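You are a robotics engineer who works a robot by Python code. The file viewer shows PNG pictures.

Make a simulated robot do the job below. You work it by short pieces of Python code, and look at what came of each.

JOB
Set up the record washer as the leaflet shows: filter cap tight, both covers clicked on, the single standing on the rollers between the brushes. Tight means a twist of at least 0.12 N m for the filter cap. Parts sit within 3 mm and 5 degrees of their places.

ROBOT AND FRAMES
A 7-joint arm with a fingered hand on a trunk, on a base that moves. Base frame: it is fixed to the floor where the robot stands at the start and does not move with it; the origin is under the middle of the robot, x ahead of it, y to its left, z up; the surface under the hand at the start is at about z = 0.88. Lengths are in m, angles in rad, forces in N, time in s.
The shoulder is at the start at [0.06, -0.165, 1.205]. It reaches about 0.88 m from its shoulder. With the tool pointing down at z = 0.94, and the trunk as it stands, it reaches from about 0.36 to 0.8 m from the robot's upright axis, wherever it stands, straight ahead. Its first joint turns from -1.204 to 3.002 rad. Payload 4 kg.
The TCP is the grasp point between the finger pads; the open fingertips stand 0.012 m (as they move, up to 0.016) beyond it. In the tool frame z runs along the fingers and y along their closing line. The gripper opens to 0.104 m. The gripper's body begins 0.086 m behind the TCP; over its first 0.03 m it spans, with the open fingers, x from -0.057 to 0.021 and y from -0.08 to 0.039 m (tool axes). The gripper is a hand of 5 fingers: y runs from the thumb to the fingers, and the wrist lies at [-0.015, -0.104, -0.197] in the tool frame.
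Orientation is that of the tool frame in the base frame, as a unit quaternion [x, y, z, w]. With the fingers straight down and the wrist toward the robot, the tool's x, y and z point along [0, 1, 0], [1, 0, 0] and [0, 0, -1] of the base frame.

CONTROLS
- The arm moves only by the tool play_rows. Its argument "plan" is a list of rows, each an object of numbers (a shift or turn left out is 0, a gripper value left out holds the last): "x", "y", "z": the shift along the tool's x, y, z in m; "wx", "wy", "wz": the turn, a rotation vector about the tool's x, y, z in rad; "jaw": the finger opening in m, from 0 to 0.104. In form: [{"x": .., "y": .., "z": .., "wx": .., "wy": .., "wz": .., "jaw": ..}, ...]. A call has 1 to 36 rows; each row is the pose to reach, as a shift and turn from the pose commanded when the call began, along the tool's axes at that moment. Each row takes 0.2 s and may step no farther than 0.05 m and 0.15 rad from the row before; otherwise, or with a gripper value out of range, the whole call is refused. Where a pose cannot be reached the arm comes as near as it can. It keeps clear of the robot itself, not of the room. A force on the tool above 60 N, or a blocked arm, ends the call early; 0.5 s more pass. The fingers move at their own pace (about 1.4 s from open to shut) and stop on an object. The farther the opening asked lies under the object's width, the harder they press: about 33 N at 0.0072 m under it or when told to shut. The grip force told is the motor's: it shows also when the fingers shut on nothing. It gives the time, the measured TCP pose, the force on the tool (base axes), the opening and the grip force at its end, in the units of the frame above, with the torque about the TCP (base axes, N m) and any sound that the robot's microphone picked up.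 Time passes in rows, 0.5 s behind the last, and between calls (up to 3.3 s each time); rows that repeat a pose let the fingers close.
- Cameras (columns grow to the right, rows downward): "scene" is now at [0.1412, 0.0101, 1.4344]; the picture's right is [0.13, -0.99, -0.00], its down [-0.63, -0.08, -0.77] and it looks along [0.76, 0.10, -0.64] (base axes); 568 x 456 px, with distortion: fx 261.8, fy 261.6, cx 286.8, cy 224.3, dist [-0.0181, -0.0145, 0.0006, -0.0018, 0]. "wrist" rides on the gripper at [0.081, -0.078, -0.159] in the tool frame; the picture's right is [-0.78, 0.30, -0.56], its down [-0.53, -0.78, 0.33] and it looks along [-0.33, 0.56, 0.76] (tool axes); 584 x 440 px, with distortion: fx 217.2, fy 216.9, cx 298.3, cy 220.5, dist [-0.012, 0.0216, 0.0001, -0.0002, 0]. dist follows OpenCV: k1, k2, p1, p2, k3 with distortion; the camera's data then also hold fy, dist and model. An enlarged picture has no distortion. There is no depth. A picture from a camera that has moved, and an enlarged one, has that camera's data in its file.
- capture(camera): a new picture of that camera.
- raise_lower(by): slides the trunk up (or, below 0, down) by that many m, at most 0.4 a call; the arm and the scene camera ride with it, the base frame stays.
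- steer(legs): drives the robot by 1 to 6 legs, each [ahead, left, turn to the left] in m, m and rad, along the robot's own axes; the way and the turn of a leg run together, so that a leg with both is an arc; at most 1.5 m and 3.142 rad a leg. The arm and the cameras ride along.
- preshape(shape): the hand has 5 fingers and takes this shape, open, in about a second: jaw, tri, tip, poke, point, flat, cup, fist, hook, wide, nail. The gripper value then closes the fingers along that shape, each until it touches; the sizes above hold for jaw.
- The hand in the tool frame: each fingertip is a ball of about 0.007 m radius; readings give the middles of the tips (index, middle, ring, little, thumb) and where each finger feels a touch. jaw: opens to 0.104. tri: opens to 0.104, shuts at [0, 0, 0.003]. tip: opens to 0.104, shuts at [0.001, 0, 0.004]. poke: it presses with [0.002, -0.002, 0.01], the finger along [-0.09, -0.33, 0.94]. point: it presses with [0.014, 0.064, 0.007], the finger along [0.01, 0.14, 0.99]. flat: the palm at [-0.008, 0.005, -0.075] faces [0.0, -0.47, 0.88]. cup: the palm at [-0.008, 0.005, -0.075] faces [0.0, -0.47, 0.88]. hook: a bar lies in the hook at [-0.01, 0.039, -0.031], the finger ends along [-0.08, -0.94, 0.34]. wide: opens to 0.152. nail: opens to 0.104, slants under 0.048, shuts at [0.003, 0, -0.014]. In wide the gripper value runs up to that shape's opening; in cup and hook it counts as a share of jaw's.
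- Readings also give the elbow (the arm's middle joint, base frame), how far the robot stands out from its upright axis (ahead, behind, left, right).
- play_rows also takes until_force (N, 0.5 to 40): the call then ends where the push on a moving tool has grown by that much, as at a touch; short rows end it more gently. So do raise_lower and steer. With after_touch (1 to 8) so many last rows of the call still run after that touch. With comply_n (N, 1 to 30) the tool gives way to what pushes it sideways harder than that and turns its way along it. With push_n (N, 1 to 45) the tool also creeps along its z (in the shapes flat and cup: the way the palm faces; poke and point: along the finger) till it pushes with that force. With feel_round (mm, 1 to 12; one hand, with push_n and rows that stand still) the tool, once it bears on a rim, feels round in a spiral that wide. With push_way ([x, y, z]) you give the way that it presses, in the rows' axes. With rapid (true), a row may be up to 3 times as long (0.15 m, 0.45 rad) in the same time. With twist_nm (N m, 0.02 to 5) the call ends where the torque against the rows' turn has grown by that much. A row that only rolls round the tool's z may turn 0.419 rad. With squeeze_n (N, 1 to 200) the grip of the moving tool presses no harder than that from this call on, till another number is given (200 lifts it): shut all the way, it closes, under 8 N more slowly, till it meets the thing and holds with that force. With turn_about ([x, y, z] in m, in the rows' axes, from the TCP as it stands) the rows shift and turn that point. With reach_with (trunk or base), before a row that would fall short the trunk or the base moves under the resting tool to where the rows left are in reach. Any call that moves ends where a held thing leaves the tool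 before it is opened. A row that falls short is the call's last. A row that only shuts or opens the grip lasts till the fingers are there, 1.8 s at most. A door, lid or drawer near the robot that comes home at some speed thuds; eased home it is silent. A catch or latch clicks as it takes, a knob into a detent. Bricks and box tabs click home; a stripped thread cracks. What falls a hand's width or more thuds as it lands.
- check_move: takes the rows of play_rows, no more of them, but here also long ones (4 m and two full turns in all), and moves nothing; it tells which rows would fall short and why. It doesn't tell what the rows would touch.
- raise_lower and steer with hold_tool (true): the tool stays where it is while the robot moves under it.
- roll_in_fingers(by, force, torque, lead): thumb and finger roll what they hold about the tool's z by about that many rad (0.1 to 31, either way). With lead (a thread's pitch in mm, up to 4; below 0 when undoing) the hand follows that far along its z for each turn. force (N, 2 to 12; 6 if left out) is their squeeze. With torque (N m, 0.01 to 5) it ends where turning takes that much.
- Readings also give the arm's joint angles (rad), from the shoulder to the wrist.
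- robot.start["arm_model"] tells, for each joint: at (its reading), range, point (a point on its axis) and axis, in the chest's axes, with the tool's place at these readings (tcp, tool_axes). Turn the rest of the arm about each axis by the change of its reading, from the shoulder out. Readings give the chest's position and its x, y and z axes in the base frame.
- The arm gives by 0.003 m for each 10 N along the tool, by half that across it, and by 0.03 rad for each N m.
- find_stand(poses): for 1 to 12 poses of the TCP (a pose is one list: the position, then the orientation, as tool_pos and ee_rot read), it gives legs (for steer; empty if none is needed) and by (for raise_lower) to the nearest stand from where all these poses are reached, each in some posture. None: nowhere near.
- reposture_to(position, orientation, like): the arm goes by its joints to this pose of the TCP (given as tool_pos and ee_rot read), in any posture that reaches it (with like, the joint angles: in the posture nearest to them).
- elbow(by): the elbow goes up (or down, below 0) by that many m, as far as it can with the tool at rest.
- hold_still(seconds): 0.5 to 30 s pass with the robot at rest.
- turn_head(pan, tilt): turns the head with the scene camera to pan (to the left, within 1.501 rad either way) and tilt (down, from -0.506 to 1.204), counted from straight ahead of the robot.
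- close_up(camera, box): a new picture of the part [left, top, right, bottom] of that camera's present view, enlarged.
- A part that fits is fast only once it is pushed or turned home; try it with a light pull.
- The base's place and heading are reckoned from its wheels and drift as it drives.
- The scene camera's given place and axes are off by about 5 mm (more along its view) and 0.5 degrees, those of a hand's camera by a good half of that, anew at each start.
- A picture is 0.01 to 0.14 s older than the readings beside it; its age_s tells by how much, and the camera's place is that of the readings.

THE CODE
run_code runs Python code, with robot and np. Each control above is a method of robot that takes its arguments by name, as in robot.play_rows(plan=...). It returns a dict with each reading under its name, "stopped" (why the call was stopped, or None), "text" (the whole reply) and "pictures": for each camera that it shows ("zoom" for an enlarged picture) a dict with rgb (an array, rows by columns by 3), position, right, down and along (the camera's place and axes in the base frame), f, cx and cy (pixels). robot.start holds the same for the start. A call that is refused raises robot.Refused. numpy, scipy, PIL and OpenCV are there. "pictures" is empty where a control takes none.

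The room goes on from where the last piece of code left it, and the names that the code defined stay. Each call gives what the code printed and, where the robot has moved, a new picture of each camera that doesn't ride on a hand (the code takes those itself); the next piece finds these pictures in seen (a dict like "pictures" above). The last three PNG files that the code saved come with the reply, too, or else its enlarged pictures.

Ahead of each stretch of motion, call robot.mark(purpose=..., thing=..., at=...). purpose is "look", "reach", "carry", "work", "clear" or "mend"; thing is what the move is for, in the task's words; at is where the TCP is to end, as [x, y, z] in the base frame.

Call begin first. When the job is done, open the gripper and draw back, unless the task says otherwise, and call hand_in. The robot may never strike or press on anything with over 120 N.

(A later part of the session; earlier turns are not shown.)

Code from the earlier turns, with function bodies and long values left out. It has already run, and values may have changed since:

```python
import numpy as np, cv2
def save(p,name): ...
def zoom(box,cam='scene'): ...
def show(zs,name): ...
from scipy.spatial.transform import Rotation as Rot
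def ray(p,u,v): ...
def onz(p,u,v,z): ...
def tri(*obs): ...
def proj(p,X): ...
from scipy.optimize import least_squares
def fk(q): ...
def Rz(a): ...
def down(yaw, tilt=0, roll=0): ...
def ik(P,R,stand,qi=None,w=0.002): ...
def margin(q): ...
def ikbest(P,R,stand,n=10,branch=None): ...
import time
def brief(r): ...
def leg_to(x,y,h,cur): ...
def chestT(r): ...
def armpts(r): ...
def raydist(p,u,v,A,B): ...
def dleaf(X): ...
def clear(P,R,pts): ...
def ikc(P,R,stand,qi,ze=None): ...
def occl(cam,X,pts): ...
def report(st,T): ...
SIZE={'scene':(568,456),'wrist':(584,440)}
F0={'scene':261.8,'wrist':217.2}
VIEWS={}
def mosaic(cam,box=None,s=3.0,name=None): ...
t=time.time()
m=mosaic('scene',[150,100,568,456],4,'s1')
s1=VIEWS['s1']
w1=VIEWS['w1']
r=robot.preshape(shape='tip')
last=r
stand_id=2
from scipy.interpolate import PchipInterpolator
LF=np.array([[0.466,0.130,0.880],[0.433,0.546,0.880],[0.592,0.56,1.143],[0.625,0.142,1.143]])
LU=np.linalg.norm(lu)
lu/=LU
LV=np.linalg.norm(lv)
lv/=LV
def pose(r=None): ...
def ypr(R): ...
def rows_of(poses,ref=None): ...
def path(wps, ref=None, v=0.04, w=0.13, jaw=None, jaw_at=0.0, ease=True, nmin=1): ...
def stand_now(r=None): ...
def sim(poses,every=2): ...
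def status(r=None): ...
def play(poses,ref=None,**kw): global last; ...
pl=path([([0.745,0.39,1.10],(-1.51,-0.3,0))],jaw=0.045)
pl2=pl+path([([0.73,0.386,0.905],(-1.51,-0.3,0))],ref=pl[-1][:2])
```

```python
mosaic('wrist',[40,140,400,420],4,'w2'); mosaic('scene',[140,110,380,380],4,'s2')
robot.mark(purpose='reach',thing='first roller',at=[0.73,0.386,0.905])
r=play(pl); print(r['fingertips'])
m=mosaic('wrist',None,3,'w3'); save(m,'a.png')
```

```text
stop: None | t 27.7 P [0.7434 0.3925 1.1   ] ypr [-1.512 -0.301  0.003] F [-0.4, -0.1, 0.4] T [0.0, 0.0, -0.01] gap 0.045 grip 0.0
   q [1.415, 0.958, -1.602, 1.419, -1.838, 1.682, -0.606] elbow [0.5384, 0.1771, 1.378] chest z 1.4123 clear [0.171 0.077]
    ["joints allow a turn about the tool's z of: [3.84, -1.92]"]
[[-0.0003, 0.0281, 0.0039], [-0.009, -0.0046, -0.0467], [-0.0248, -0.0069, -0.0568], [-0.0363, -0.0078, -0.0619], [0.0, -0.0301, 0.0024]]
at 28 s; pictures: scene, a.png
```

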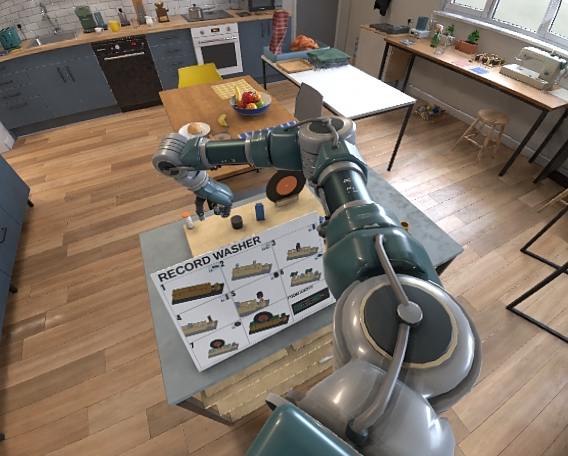

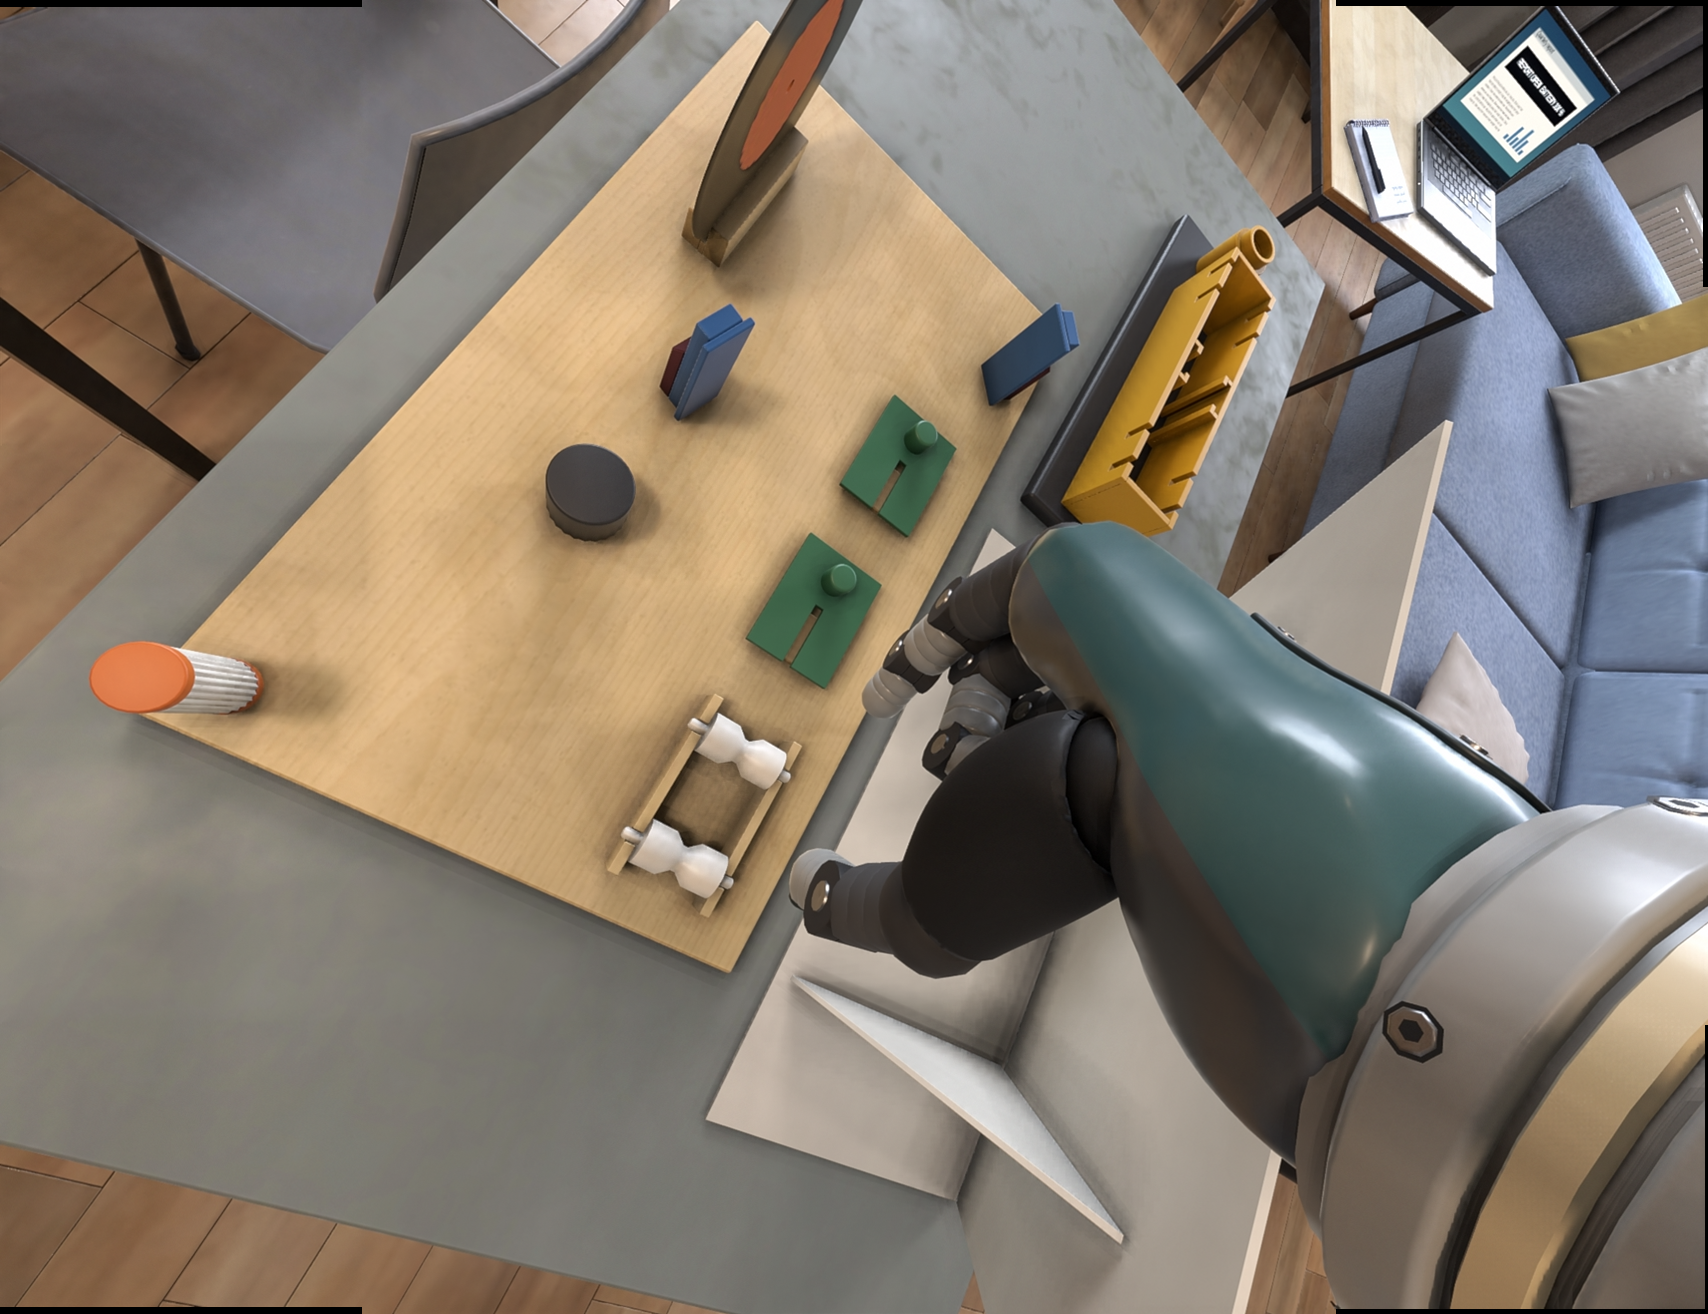

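```python
OBS={'w1':dict(bNL=(665,835),bFL=(889,502),bNR=(1291,1130),c1FL=(967,825),c1FR=(1056,872),c1NR=(1029,945),c1NL=(933,899),c2FL=(1100,897),c2NL=(1073,969),
 lTR=(1346,1211),lTL=(396,808),lBL=(206,1212),lBR=(999,1416),tNR=(1441,1398),tFR=(1450,1305),cap=(1055,702),fil=(936,497),rAf=(818,735),rAn=(767,815),rBf=(902,782),rBn=(859,861),lp=(505,826),tabFL=(732,349),dine=(1089,378),cd=(1300,334),b2=(1128,795)),
'w3':dict(bNL=(728,970),bFR=(757,21),c1FL=(746,637),c1FR=(811,533),c1NR=(882,585),c1NL=(825,688),c2FL=(840,484),c2FR=(893,395),c2NR=(957,447),c2NL=(907,536),cap=(590,484),fil=(139,676),
 tFL=(1130,477),tNL=(1173,525),tFR=(1236,249),tNR=(1275,300),rAf=(627,834),rAn=(728,884),rBf=(696,725),rBn=(786,777),lp=(707,1118),lTR=(1453,423),hou=(1262,245),rec=(793,83)),
's1':dict(bFL=(520,611),bNR=(1214,974),bFR=(1104,661),fil=(540,573),cap=(717,674),tFL=(1060,988),tNL=(1078,1088),tFR=(1537,1064),tNR=(1592,1168),lTR=(1072,791),lTL=(245,716),lBL=(244,1216),lBR=(998,1316),hou=(1656,1140),rec=(1003,626),tabFL=(369,576),dine=(659,484),cd=(836,359),b2=(839,731))}
CAL={'wrist':np.zeros(6),'scene':np.zeros(6)}; STO={1:np.zeros(3),2:np.zeros(3)}; VN={}
def corr(p,cal=None,sto=None,vn=None):
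    c=(cal if cal is not None else CAL[p['cam']]); so=sto if sto is not None else STO.get(p['stand'],np.zeros(3))
    M=np.array([p['right'],p['down'],p['along']]).T; U,_,Vt=np.linalg.svd(M);M=U@Vt
    o=np.array(p['position'])+M@c[:3]; M=M@Rot.from_rotvec(c[3:]).as_matrix()
    if vn is None: vn=p.get('vn',np.zeros(6))
    piv=p['P'] if p['cam']=='wrist' else o
    Rn=Rot.from_rotvec(vn[3:]).as_matrix(); o=piv+Rn@(o-piv)+vn[:3]; M=Rn@M
    b=np.r_[p['read']['robot x, y, heading'][:2],0];Rs=Rz(so[2]); o=b+Rs@(o-b)+np.r_[so[:2],0]; M=Rs@M
    return dict(position=o,right=M[:,0],down=M[:,1],along=M[:,2],f=p['f'],cx=p['cx'],cy=p['cy'])
names=sorted({k for o in OBS.values() for k in o if sum(k in oo for oo in OBS.values())>1})
X0=np.array([tri(*[(VIEWS[v],*o[n]) for v,o in OBS.items() if n in o])[0] for n in names])
def f(x):
    cal={'wrist':x[:6],'scene':x[6:12]};sto={1:x[12:15],2:np.zeros(3)};vn=x[15:15+6*len(OBS)].reshape(-1,6);X=x[15+6*len(OBS):].reshape(-1,3)
    res=[x[:3]/0.003,x[3:6]/0.005,x[6:9]/0.005,x[9:12]/0.008,x[12:15]/[.005,.005,.008],(vn/[.0005,.0005,.0005,.0015,.0015,.0015]).ravel()]
    for i,(v,o) in enumerate(OBS.items()):
        p=VIEWS[v];c=corr(p,cal[p['cam']],sto[p['stand']],vn[i])
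        idx=[k for k,n in enumerate(names) if n in o]
        res.append(((proj(c,X[idx])-np.array([o[names[k]] for k in idx]))/1.0).ravel())
    return np.concatenate(res)
s=least_squares(f,np.r_[np.zeros(15+6*len(OBS)),X0.ravel()],loss='soft_l1',x_scale=0.001)
cov=np.linalg.inv(s.jac.T@s.jac);sd=np.sqrt(np.diag(cov))
print(s.x[:15]);print(sd[:15]);print(np.abs(s.fun[33:]).mean(),np.abs(s.fun[33:]).max())
PX=dict(zip(names,s.x[15+6*len(OBS):].reshape(-1,3)))
for k,n in enumerate(names): print(n,PX[n],sd[33+3*k:36+3*k])
CAL={'wrist':s.x[:6].copy(),'scene':s.x[6:12].copy()};STO[1]=s.x[12:15].copy()
save(VIEWS['s2'],'a.png')
```

```text
[-0.0005  0.0012  0.0026 -0.0011  0.0005 -0.0012  0.0005 -0.0037 -0.0117  0.0043  0.0005  0.0018  0.0013 -0.0022 -0.0005]
[0.0025 0.0026 0.0035 0.0031 0.0023 0.0036 0.0028 0.003  0.0036 0.0031 0.0037 0.0039 0.0039 0.0037 0.0027]
0.40380474178683884 5.827189979217906
b2 [0.8627 0.2112 0.8904] [0.0036 0.0036 0.0061]
bFL [0.9542 0.5063 0.8918] [0.0044 0.0026 0.0066]
bFR [ 0.9896 -0.0208  0.8914] [0.0039 0.0046 0.0053]
bNL [0.6608 0.4869 0.8878] [0.0025 0.0024 0.0048]
bNR [ 0.6952 -0.0399  0.8896] [0.0035 0.0046 0.0053]
c1FL [0.7632 0.3249 0.8987] [0.0026 0.0028 0.0051]
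c1FR [0.7677 0.2477 0.9027] [0.0027 0.0032 0.0051]
c1NL [0.7057 0.3216 0.9007] [0.0026 0.0028 0.0049]
c1NR [0.7112 0.244  0.9039] [0.0027 0.0032 0.005 ]
c2FL [0.7703 0.2058 0.8999] [0.0028 0.0034 0.0052]
c2NL [0.7136 0.2024 0.9002] [0.0027 0.0034 0.005 ]
cap [0.8757 0.316  0.9245] [0.0027 0.0029 0.005 ]
cd [1.745  0.1971 0.759 ] [0.0194 0.0064 0.0131]
dine [1.3507 0.4217 0.7686] [0.0109 0.0038 0.0107]
fil [0.9371 0.4809 0.9586] [0.0029 0.0025 0.0051]
hou [ 0.5991 -0.2189  0.9504] [0.0039 0.0054 0.005 ]
lBL [0.4338 0.5439 0.8867] [0.0029 0.0027 0.0051]
lBR [0.4665 0.1253 0.8874] [0.0031 0.0039 0.005 ]
lTL [0.5819 0.5547 1.1479] [0.0027 0.0023 0.0043]
lTR [0.6136 0.1378 1.1478] [0.0028 0.0035 0.004 ]
lp [0.6246 0.5585 0.8837] [0.0026 0.0023 0.0048]
rAf [0.7571 0.4493 0.9102] [0.0025 0.0025 0.0052]
rAn [0.6958 0.4458 0.91  ] [0.0025 0.0025 0.0048]
rBf [0.76   0.3844 0.911 ] [0.0025 0.0026 0.005 ]
rBn [0.7    0.3808 0.9103] [0.0025 0.0026 0.0048]
rec [0.9199 0.0946 0.981 ] [0.0032 0.004  0.0047]
tFL [0.62   0.0909 0.9639] [0.003  0.0039 0.0046]
tFR [ 0.6267 -0.1683  0.9595] [0.0037 0.0051 0.0049]
tNL [0.5642 0.088  0.9581] [0.0031 0.0039 0.0046]
tNR [ 0.5709 -0.1684  0.9611] [0.0037 0.0051 0.0048]
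tabFL [0.988  0.6672 0.8809] [0.0057 0.0031 0.0077]
at 28 s; pictures: a.png
```

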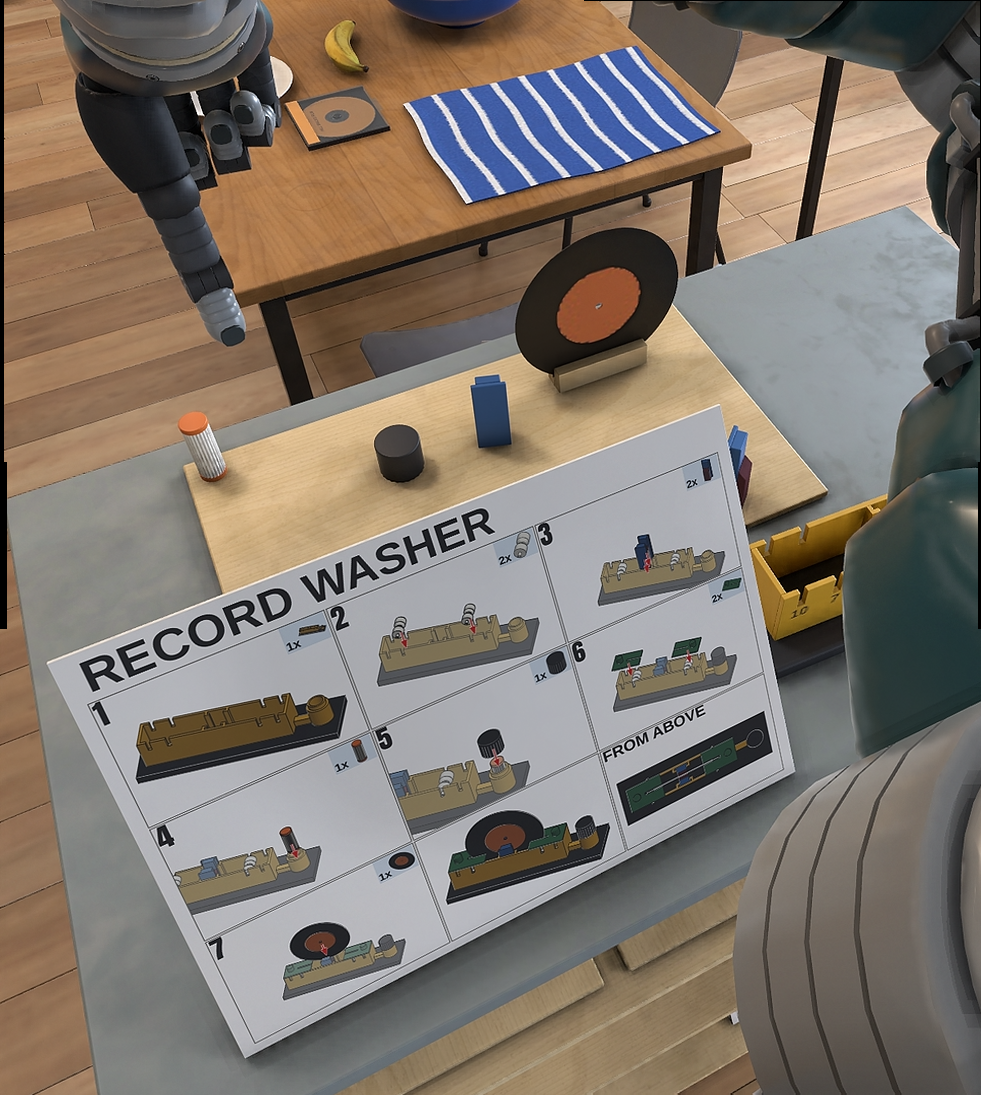

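```python
def crop(p,X,half=0.05,size=600,draw=None,c=None):
    c=c or corr(p);uv=proj(c,X)[0];d=(np.array(X)-c['position'])@c['along'];h=half*p['f']/d;k=size/(2*h)
    M=np.array([[k,0,size/2-k*uv[0]],[0,k,size/2-k*uv[1]]])
    im=cv2.warpAffine(p['rgb'],M,(size,size),flags=cv2.INTER_CUBIC)
    q=dict(c);q.update(f=p['f']*k,cx=k*p['cx']+M[0,2],cy=k*p['cy']+M[1,2],rgb=im)
    for L in (draw or []): poly(q,L)
    return q
def poly(q,L,col=(255,0,255)):
    uv=proj(q,np.array(L))
    if len(uv)==1: cv2.drawMarker(q['rgb'],tuple(int(round(a)) for a in uv[0]),col,cv2.MARKER_CROSS,10,1)
    else: cv2.polylines(q['rgb'],[np.round(uv*16).astype(np.int32)],False,col,1,cv2.LINE_AA,4)
def circ(C,n,r,N=48):
    n=np.array(n,float);n/=np.linalg.norm(n);a=np.cross(n,[0.3,0.5,0.81]);a/=np.linalg.norm(a);b=np.cross(n,a);t=np.linspace(0,2*np.pi,N+1)[:,None]
    return np.array(C)+r*(np.cos(t)*a+np.sin(t)*b)
def tips(p): return p['P']+np.array(p['read']['fingertips'])@p['R'].T
def tipcirc(p,c=None):
    c=c or corr(p);return [circ(t,t-c['position'],0.007) for t in tips(p)[[0,4]]]
def shot(cam,X,name=None,s=6.0,half=None):
    full=robot.capture(camera=cam)['pictures'][cam]
    pts=np.atleast_2d(X)
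    if half: pts=np.vstack([pts+half*np.array(d) for d in [(1,0,0),(-1,0,0),(0,1,0),(0,-1,0),(0,0,1),(0,0,-1)]])
    uv=proj(full,pts)
    return mosaic(cam,[uv[:,0].min(),uv[:,1].min(),uv[:,0].max(),uv[:,1].max()],s,name)
w3=VIEWS['w3']
show([crop(w3,w3['P'],0.045,draw=tipcirc(w3)),crop(w1,tips(w1)[0],0.025,draw=tipcirc(w1)),crop(w1,tips(w1)[4],0.025,draw=tipcirc(w1))],'a.png')
z1=shot('wrist',[0.728,0.415,0.91],'w3r',half=0.05);z2=shot('wrist',[0.872,0.225,0.93],'w3b',half=0.04);z3=shot('wrist',[0.74,0.285,0.9],'w3c',half=0.04);z4=shot('wrist',[[0.6,0.1,0.96],[0.6,-0.2,0.96],[0.63,0.1,0.9]],'w3t')
show([crop(z1,[0.728,0.415,0.91],0.07),crop(z2,[0.872,0.225,0.93],0.05),crop(z3,[0.74,0.285,0.9],0.06)],'b.png')
show([crop(z4,[0.595,0.0,0.95],0.1,900),crop(s1,[0.597,-0.04,0.95],0.06,900)],'c.png')
```

```text
at 28 s; pictures: a.png, b.png, c.png
```

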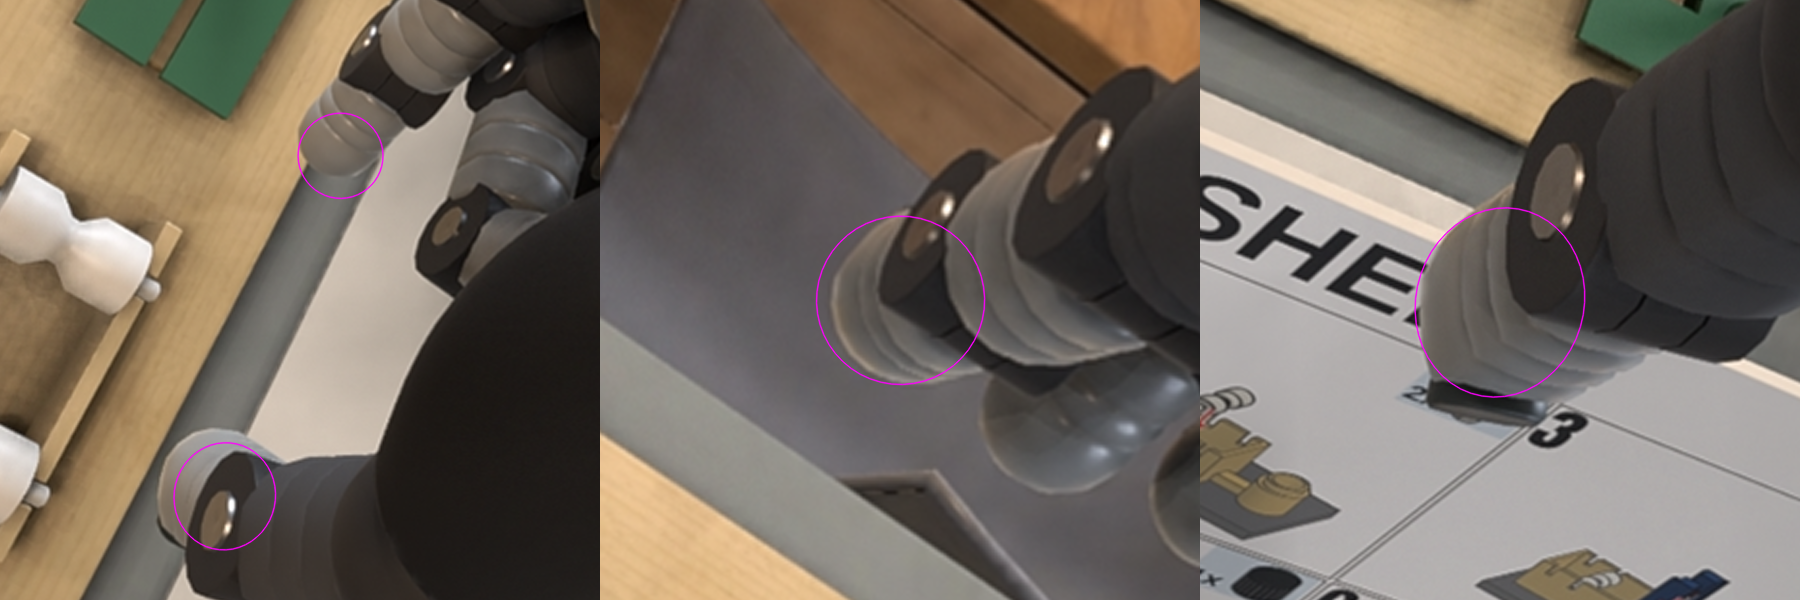

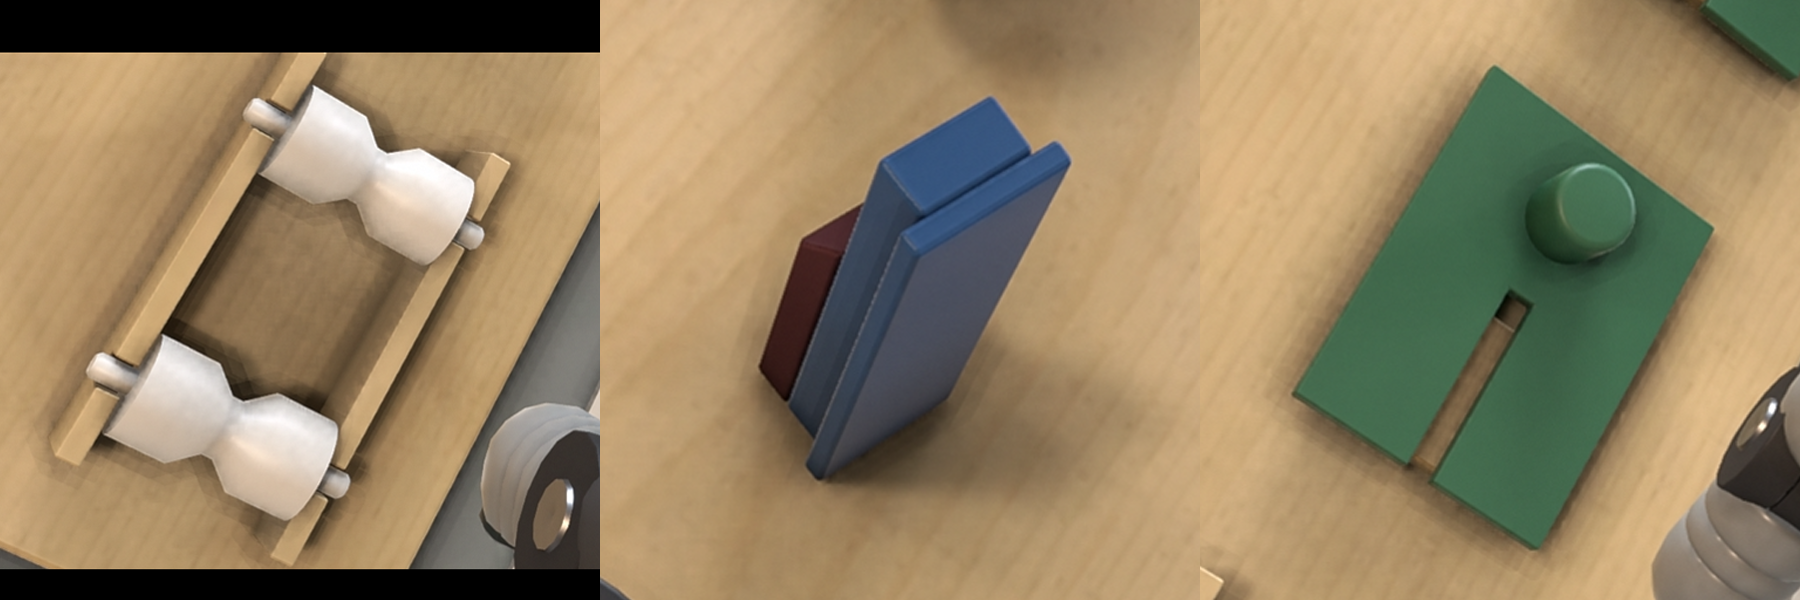

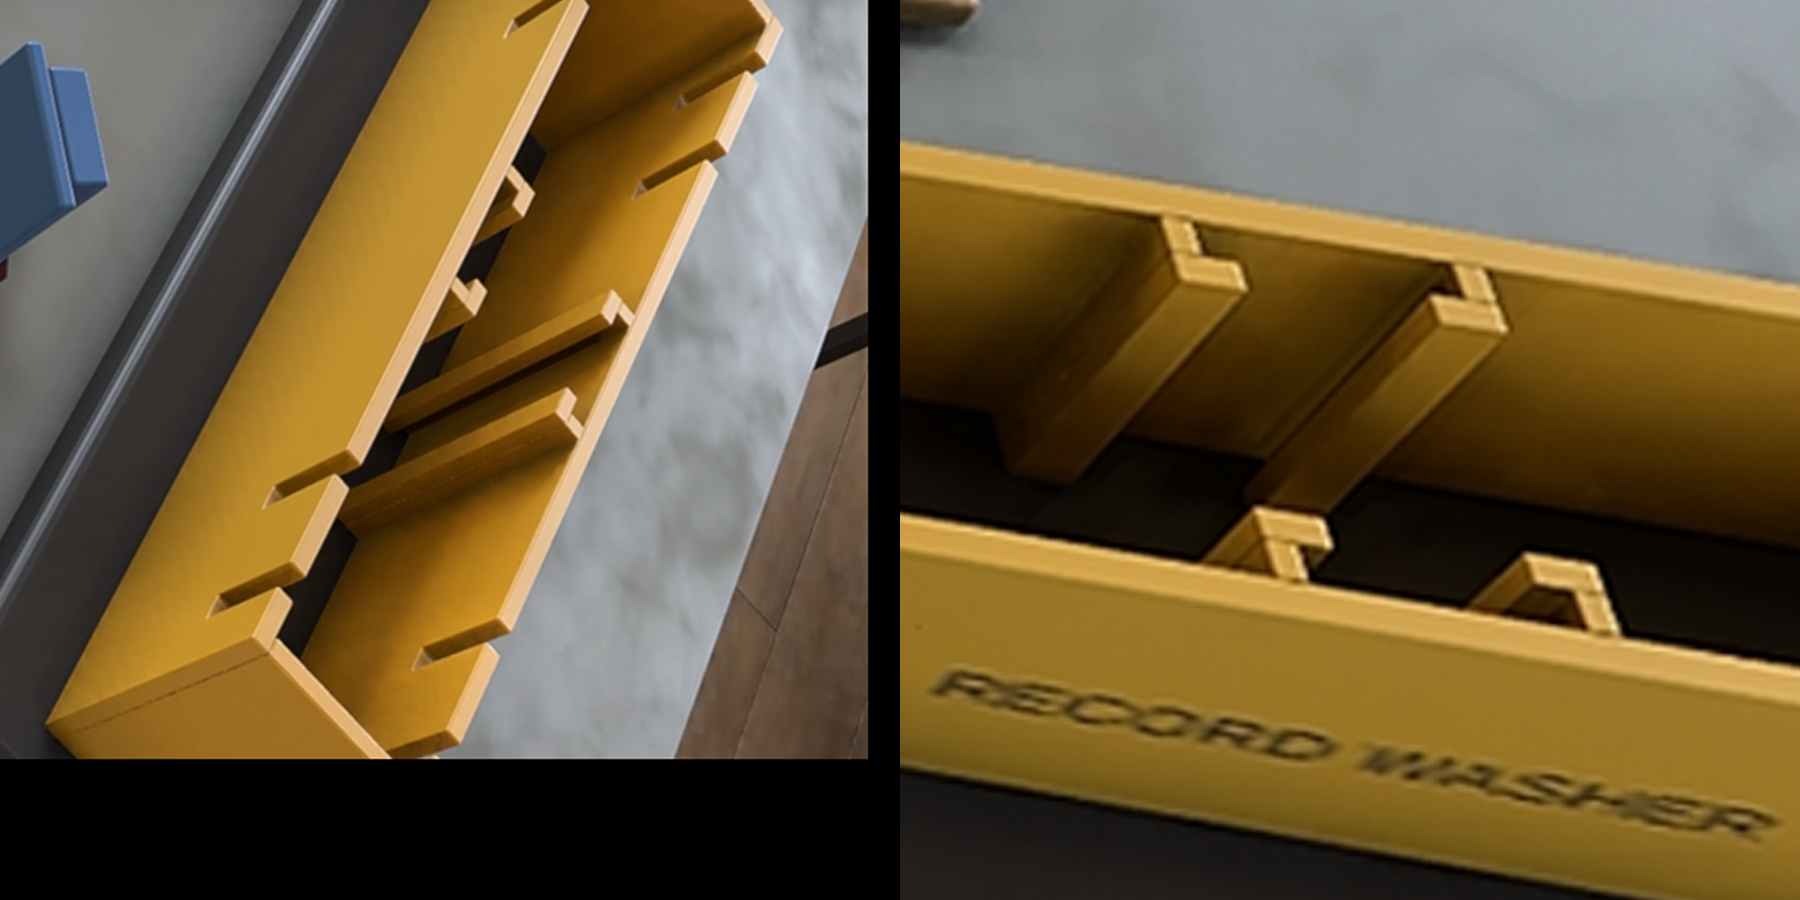

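```python
from scipy.ndimage import map_coordinates, gaussian_filter
def seg(a,b,n):
    a=np.array(a,float);b=np.array(b,float);t=((np.arange(n)+.5)/n*0.8+0.1)[:,None]
    return np.hstack([a+t*(b-a),np.tile((b-a)/(np.linalg.norm(b-a)+1e-12),(n,1))])
def ring(z,r,n=32,c=(0,0)):
    t=(np.arange(n)+.5)/n*2*np.pi
    return np.stack([c[0]+r*np.cos(t),c[1]+r*np.sin(t),np.full(n,z),-np.sin(t),np.cos(t),0*t],1)
def sil(z0,r0,z1,r1,cam,n=6,c=(0,0)):
    dx,dy=cam[0]-c[0],cam[1]-c[1];D=np.hypot(dx,dy);k=(r1-r0)/(z1-z0)
    ca=np.clip((r0+k*(cam[2]-z0))/D,-1,1);out=[]
    for sg in(1,-1):
        a=np.arctan2(dy,dx)+sg*np.arccos(ca)
        out.append(seg([c[0]+r0*np.cos(a),c[1]+r0*np.sin(a),z0],[c[0]+r1*np.cos(a),c[1]+r1*np.sin(a),z1],n))
    return np.vstack(out)
def inbox(X,lo,hi,e): return np.all((X>np.array(lo)+e)&(X<np.array(hi)-e),axis=-1)
def inrev(X,zs,rs,e,c=(0,0)): return (X[...,2]>zs[0]+e)&(X[...,2]<zs[-1]-e)&(np.hypot(X[...,0]-c[0],X[...,1]-c[1])<np.interp(X[...,2],zs,rs)-e)
# basin: local x across (away from robot), y along (left), z up, origin mid rim
def basin_e(d,cam):
    L,W,t,H,sw,sd=[d[k] for k in('L','W','t','H','sw','sd')];E=[]
    ys=[-L,-d['s10']-sw,-d['s10']+sw,-d['s7']-sw,-d['s7']+sw,d['s7']-sw,d['s7']+sw,d['s10']-sw,d['s10']+sw,L]
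    for s in(1,-1):
        for i,n in zip(range(0,10,2),(2,4,20,4,2)):
            E+=[seg([s*W,ys[i],0],[s*W,ys[i+1],0],n),seg([s*(W-t),ys[i],0],[s*(W-t),ys[i+1],0],n)]
        for y in ys[1:-1]:
            E+=[seg([s*W,y,0],[s*W,y,-sd],3),seg([s*(W-t),y,0],[s*(W-t),y,-sd],3),seg([s*W,y,0],[s*(W-t),y,0],1)]
        for i in range(1,9,2): E+=[seg([s*W,ys[i],-sd],[s*W,ys[i+1],-sd],1),seg([s*(W-t),ys[i],-sd],[s*(W-t),ys[i+1],-sd],1)]
        E+=[seg([s*W,-L,-H],[s*W,L,-H],14),seg([-W,s*L,0],[W,s*L,0],8),seg([-W+t,s*(L-t),0],[W-t,s*(L-t),0],6),seg([-W,s*L,-H],[W,s*L,-H],5)]
        for k in(1,-1):
            E+=[seg([s*W,k*L,0],[s*W,k*L,-H],8)]
            a,b,c=W-t,W-t-d['cg'],W-t-d['cg']-d['cl'];i_,o_,l_=d['ch'],d['ch']+d['ct'],d['co'];z=d['cz']
            pl=[(a,i_),(b,i_),(b,l_),(c,l_),(c,o_),(a,o_)]
            for p,q in zip(pl[:-1],pl[1:]): E.append(seg([s*p[0],k*p[1],z],[s*q[0],k*q[1],z],2))
            for p in pl[2:5]: E.append(seg([s*p[0],k*p[1],z],[s*p[0],k*p[1],-H],5))
    c=(d['hx'],d['hy'])
    E+=[ring(d['hz'],d['ri'],24,c),ring(d['hz'],d['rn'],24,c),ring(d['hz']-d['hn'],d['rb'],24,c),sil(-H,d['rb'],d['hz']-d['hn'],d['rb'],cam,6,c),ring(-H,d['rb'],16,c)]
    return np.vstack(E)
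def basin_in(d,X,e):
    L,W,t,H=[d[k] for k in('L','W','t','H')];A=np.abs(X);A[...,2]=X[...,2]
    m=inbox(A,[W-t,-1,-H],[W,L,0],e)&~((X[...,2]>-d['sd']-e)&((np.abs(A[...,1]-d['s7'])<d['sw']+e)|(np.abs(A[...,1]-d['s10'])<d['sw']+e)))
    m|=inbox(A,[-1,L-t,-H],[W-t/2,L,0],e)
    b=W-t-d['cg'];m|=inbox(A,[b-d['cl'],d['ch'],-H],[W-t/2,d['ch']+d['ct'],d['cz']],e)|inbox(A,[b-d['cl'],d['co'],-H],[b,d['ch']+d['ct'],d['cz']],e)
    c=(d['hx'],d['hy']);m|=inrev(X,[-H,d['hz']-d['hn'],d['hz']-d['hn']+1e-5,d['hz']],[d['rb'],d['rb'],d['rn'],d['rn']],e,c)
    return m
# roller: local z is the axle
def roller_e(d,cam):
    E=[]
    for s in(1,-1):
        E+=[ring(s*d['h'],d['r'],20),sil(s*d['g'],d['r'],s*d['h'],d['r'],cam,5),sil(s*d['g0'],d['rw'],s*d['g'],d['r'],cam,3),sil(s*(d['h']+.001),d['ra'],s*(d['a']-.001),d['ra'],cam,3),ring(s*d['a'],d['ra']*0.75,6)]
    return np.vstack(E)
def roller_in(d,X,e):
    A=X.copy();A[...,2]=np.abs(A[...,2]);return inrev(A,[-1,d['g0'],d['g'],d['h'],d['h']+1e-5,d['a']],[d['rw'],d['rw'],d['r'],d['r'],d['ra'],d['ra']],e)
MOD={'basin':(basin_e,basin_in),'roller':(roller_e,roller_in)}
DIM={'basin':dict(L=.129,W=.029,t=.004,H=.063,s7=.078,s10=.110,sw=.004,sd=.015,ch=.016,ct=.003,cg=.006,cl=.003,co=.012,cz=0.0,hx=0.,hy=-.179,hz=-.010,hn=.01,ri=.0135,rn=.018,rb=.0225),
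 'roller':dict(r=.012,h=.0225,g=.008,g0=.002,rw=.007,ra=.003,a=.032)}
OBJ={}
def addobj(n,kind,P,R,free='xyzc',tool=False): OBJ[n]=dict(kind=kind,P=np.array(P,float),R=np.array(R,float),free=free,tool=tool)
RX=Rot.from_euler('y',np.pi/2).as_matrix()
addobj('basin','basin',[0.5955,-0.0395,0.9605],Rz(0.026))
addobj('rA','roller',[0.7265,0.4475,0.910],Rz(0.06)@RX);addobj('rB','roller',[0.730,0.3826,0.910],Rz(0.06)@RX)
def opose(o,p,dx=None):
    P,R=o['P'],o['R']
    if dx is not None: P=P+dx[:3];R=Rot.from_rotvec(dx[3:]).as_matrix()@R
    return P,R
def viewcam(p,o,cal=None,sto=None,vn=None):
    # camera in the object's parent frame (world, or the tool for held things)
    c=corr(p,cal,sto,vn)
    if o['tool']:
        if p['cam']=='wrist': t=corr(dict(p,position=p['P'],right=p['R'][:,0],down=p['R'][:,1],along=p['R'][:,2]),np.zeros(6),sto,vn)
        else: t=corr(dict(p,position=p['P'],right=p['R'][:,0],down=p['R'][:,1],along=p['R'][:,2]),np.zeros(6),sto,np.zeros(6))
        Rt=np.array([t['right'],t['down'],t['along']]).T
        c=dict(c,position=Rt.T@(c['position']-t['position']),right=Rt.T@c['right'],down=Rt.T@c['down'],along=Rt.T@c['along'])
    return c
def visible(o,c,E,d):
    camL=o['R'].T@(c['position']-o['P']);D=camL-E[:,:3];D/=np.linalg.norm(D,axis=1)[:,None]
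    t=np.r_[np.arange(0.0008,0.03,0.0005),np.arange(0.03,0.16,0.0012)]
    return ~MOD[o['kind']][1](d,E[:,None,:3]+t[None,:,None]*D[:,None],0.0002).any(1)
def hidden_by(X,c,names):
    m=np.zeros(len(X),bool);D=c['position']-X;D/=np.linalg.norm(D,axis=1)[:,None];t=np.arange(0.001,0.4,0.0015)
    Y=X[:,None]+t[None,:,None]*D[:,None]
    for n in names:
        if n=='leaf':
            q=Y-LF[0];nn=np.cross(lu,lv);m|=((q@lu>-.008)&(q@lu<LU+.008)&(q@lv>0)&(q@lv<LV+.008)&(np.abs(q@nn)<.004)).any(1)
        else:
            P,R,kind=n;m|=MOD[kind][1](DIM[kind],(Y-P)@R,-0.001).any(1)
    return m
def assoc(vname,oname,rad,thr=3.0):
    p=VIEWS[vname];o=OBJ[oname];d=DIM[o['kind']];c=viewcam(p,o)
    E=MOD[o['kind']][0](d,o['R'].T@(c['position']-o['P']));vis=visible(o,c,E,d)
    X=E[:,:3]@o['R'].T+o['P'];T=E[:,3:]@o['R'].T
    if not o['tool']:
        occ=['leaf']
        for n in p.get('occ',[]):
            if n==oname: continue
            oo=OBJ[n]
            occ.append((p['P']+p['R']@oo['P'],p['R']@oo['R'],oo['kind']) if oo['tool'] else (oo['P'],oo['R'],oo['kind']))
        vis&=~hidden_by(X,c,occ)
    dep=(X-c['position'])@c['along'];vis&=dep>0.02
    uv=proj(c,X);tt=proj(c,X+1e-4*T)-uv;ln=np.linalg.norm(tt,axis=1);vis&=ln>0.2*1e-4*p['f']/np.abs(dep);tt/=ln[:,None]+1e-12;nn=np.stack([-tt[:,1],tt[:,0]],1)
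    h,w=p['rgb'].shape[:2];vis&=(uv[:,0]>12)&(uv[:,0]<w-12)&(uv[:,1]>12)&(uv[:,1]<h-12)
    for pg in p.get('mask',[]):
        vis&=np.array([cv2.pointPolygonTest(np.array(pg,np.float32),(float(a),float(b)),False)<0 for a,b in uv])
    if 'sm' not in p: p['sm']=gaussian_filter(np.sqrt(p['rgb'].astype(np.float32)*255),(0.7,0.7,0))
    idx=[];M=[]
    for i in np.where(vis)[0]:
        Rp=max(2.0,rad*p['f']/dep[i]);s=np.arange(-Rp-1,Rp+1.01,0.5);q=uv[i]+s[:,None,None]*nn[i]+np.array([-1.5,0,1.5])[None,:,None]*tt[i]
        pr=np.stack([map_coordinates(p['sm'][...,k],[q[...,1],q[...,0]],order=1).mean(1) for k in range(3)],1)
        if pr.sum(1).min()<3: continue
        g=np.linalg.norm(pr[2:]-pr[:-2],axis=1);ss=s[1:-1]
        pk=np.where((g[1:-1]>=g[:-2])&(g[1:-1]>g[2:])&(g[1:-1]>thr))[0]+1
        if not len(pk): continue
        k=pk[np.argmax(g[pk]*np.exp(-0.5*(ss[pk]/(0.6*Rp))**2))];off=0.25*(g[k-1]-g[k+1])/(g[k-1]-2*g[k]+g[k+1]-1e-9)
        idx.append(i);M.append(uv[i]+(ss[k]+off)*nn[i])
    idx=np.array(idx,int)
    return dict(v=vname,o=oname,idx=idx,M=np.array(M).reshape(-1,2),N=nn[idx],sig=np.hypot(0.5,0.00025*p['f']/dep[idx]),uv=uv,vis=vis)
def fit(pairs,rads=(0.003,0.002,0.0012),objs=None,dims={},cal=(),stands=(),vn=(),pts=None,verbose=True,vsig=(.0005,.0015)):
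    objs=objs if objs is not None else sorted({o for v,o in pairs})
    lay=[('o',n,'xyzabc'.index(k)) for n in objs for k in OBJ[n]['free']]+[('d',k,n) for k,ns in dims.items() for n in (DIM[k] if ns=='all' else ns.split())]+[('c',c,i) for c in cal for i in range(6)]+[('s',s,i) for s in stands for i in range(3)]+[('v',g,i) for g in vn for i in range(6)]
    grp=lambda p:p.get('grp',(p['cam'],tuple(np.round(p['position'],4))))
    for rad in rads:
        AS=[a for a in (assoc(v,o,rad) for v,o in pairs) if len(a['idx'])]
        def unpack(x):
            do={n:np.zeros(6) for n in OBJ};dd={k:dict(v) for k,v in DIM.items()};cc={k:v.copy() for k,v in CAL.items()};st={k:v.copy() for k,v in STO.items()};vv={g:VIEWS[g].get('vn',np.zeros(6)).copy() for g in vn}
            for (t,a,b),val in zip(lay,x):
                {'o':do,'d':dd,'c':cc,'s':st,'v':vv}[t][a][b]+=val
            return do,dd,cc,st,vv
        def one(a,U):
            do,dd,cc,st,vv=U;vg={grp(VIEWS[g]):v for g,v in vv.items()}
            p=VIEWS[a['v']];o=OBJ[a['o']];c=viewcam(p,o,cc[p['cam']],st.get(p['stand']),vg.get(grp(p)));P,R=opose(o,p,do[a['o']])
            E=MOD[o['kind']][0](dd[o['kind']],R.T@(c['position']-P))[a['idx']]
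            return ((proj(c,E[:,:3]@R.T+P)-a['M'])*a['N']).sum(1)/a['sig']
        def dep(a,l):
            p=VIEWS[a['v']];t,k,_=l
            return (t=='o' and a['o']==k) or (t=='d' and OBJ[a['o']]['kind']==k) or (t=='c' and p['cam']==k) or (t=='s' and p['stand']==k) or (t=='v' and grp(p)==grp(VIEWS[k]))
        x=np.zeros(len(lay));U=unpack(x)
        pv=np.array([0 if t in'od' else {'c':U[2],'s':U[3],'v':U[4]}[t][a][b] for t,a,b in lay],float)
        ps=np.array([(0.01 if b<3 else 0.1) if t=='o' else 0.002 if t=='d' else ((0.003 if b<3 else 0.005) if a=='wrist' else (0.007 if b<3 else 0.008)) if t=='c' else (0.005 if b<2 else 0.008) if t=='s' else vsig[b>2] for t,a,b in lay])
        Js=[];r0=[]
        for a in AS: r0.append(one(a,U));Js.append(np.zeros((len(r0[-1]),len(lay))))
        for j,l in enumerate(lay):
            e=x.copy();e[j]+=1e-5;Uj=unpack(e)
            for a,J,r_ in zip(AS,Js,r0):
                if dep(a,l): J[:,j]=(one(a,Uj)-r_)/1e-5
        J=np.vstack(Js);r0=np.concatenate(r0)
        for it in range(15):
            rr=r0+J@x;w=0.25/(1+(rr/1.5)**2)
            Hm=J.T@(w[:,None]*J)+np.diag(1/ps**2);x=-np.linalg.solve(Hm,J.T@(w*r0)+pv/ps**2)
        do,dd,cc,st,vv=unpack(x)
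        for n in objs: OBJ[n]['P'],OBJ[n]['R']=opose(OBJ[n],None,do[n])
        DIM.update(dd);CAL.update(cc);STO.update(st)
        for g,v in vv.items():
            for p in VIEWS.values():
                if grp(p)==grp(VIEWS[g]): p['vn']=v
    sd=np.sqrt(np.diag(np.linalg.inv(Hm)));rr=r0+J@x;k=0
    if verbose:
        out=[]
        for a in AS: n=len(a['idx']);out.append('%s/%s n%d med%.2f'%(a['v'],a['o'],n,np.median(np.abs(rr[k:k+n]))));k+=n
        print('; '.join(out))
        for n in objs:
            o=OBJ[n];print(n,'P',o['P'],'x',o['R'][:,0].round(3),'z',o['R'][:,2].round(3),'sd',np.array([s for s,l in zip(sd,lay) if l[:2]==('o',n)]))
        for k in dims: print(k,{a:round(float(b)*1000,1) for a,b in DIM[k].items()})
        for c in cal: print(c,CAL[c],np.array([s for s,l in zip(sd,lay) if l[:2]==('c',c)]))
        for s in stands: print('stand',s,STO[s])
        for g in vn: print('vn',g,VIEWS[g]['vn'])
    return AS
def overlay(vname,onames,X=None,half=0.05,size=600,rad=0.0012):
    p=VIEWS[vname];o=OBJ[onames[0]]
    if X is None: X=p['P']+p['R']@o['P'] if o['tool'] else o['P']
    q=crop(p,X,half,size);k=q['f']/p['f'];off=np.array([q['cx']-k*p['cx'],q['cy']-k*p['cy']])
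    for n in onames:
        a=assoc(vname,n,rad)
        for u in a['uv'][a['vis']]: cv2.circle(q['rgb'],tuple(np.round((u*k+off)*16).astype(int).tolist()),24,(255,0,255),-1,cv2.LINE_AA,4)
    return q
fit([('w1','basin'),('s1','basin'),('w3t','basin'),('w1','rA'),('w1','rB'),('w2','rA'),('w2','rB'),('w3r','rA'),('w3r','rB'),('w2','basin')],dims={'basin':'all','roller':'all'},stands=[1],vn=['s1','w1','w2'],rads=(0.003,0.002,0.0015,0.0012))
show([overlay('s1',['basin'],[0.6,0.02,0.95],0.1,800),overlay('s1',['basin'],[0.6,-0.15,0.95],0.1,800)],'a.png')
show([overlay('w3t',['basin'],[0.6,0.0,0.95],0.12,800),overlay('w3r',['rA','rB'],[0.728,0.415,0.91],0.07,800)],'b.png')
```

```text
w1/basin n309 med0.43; s1/basin n437 med0.39; w3t/basin n328 med0.49; w1/rA n80 med0.38; w1/rB n79 med0.30; w2/rA n80 med0.34; w2/rB n79 med0.31; w3r/rA n76 med0.17; w3r/rB n77 med0.23; w2/basin n297 med0.48
basin P [ 0.5968 -0.0406  0.9596] x [1.    0.013 0.   ] z [0. 0. 1.] sd [0.0003 0.0007 0.0005 0.0006]
rA P [0.7265 0.4474 0.9074] x [ 0.  0. -1.] z [0.998 0.061 0.   ] sd [0.0002 0.0001 0.0008 0.003 ]
rB P [0.7305 0.3825 0.9079] x [ 0.  0. -1.] z [0.998 0.062 0.   ] sd [0.0002 0.0001 0.0008 0.0032]
basin {'L': 130.1, 'W': 29.0, 't': 5.1, 'H': 59.4, 's7': 79.2, 's10': 112.0, 'sw': 3.6, 'sd': 14.6, 'ch': 16.5, 'ct': 4.1, 'cg': 4.8, 'cl': 4.2, 'co': 12.0, 'cz': 0.0, 'hx': 0.1, 'hy': -180.0, 'hz': -9.4, 'hn': 10.1, 'ri': 12.9, 'rn': 16.4, 'rb': 20.7}
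roller {'r': 12.1, 'h': 23.1, 'g': 8.0, 'g0': 1.8, 'rw': 7.3, 'ra': 3.0, 'a': 33.1}
stand 1 [ 0.001   0.0002 -0.0022]
vn s1 [-0.0001  0.0003  0.0006 -0.002  -0.0007 -0.0011]
vn w1 [ 0.0001 -0.0003  0.0003 -0.0029  0.0005  0.002 ]
vn w2 [ 0.0011 -0.0004  0.0006 -0.0035 -0.0031  0.0012]
at 28 s; pictures: a.png, b.png
```

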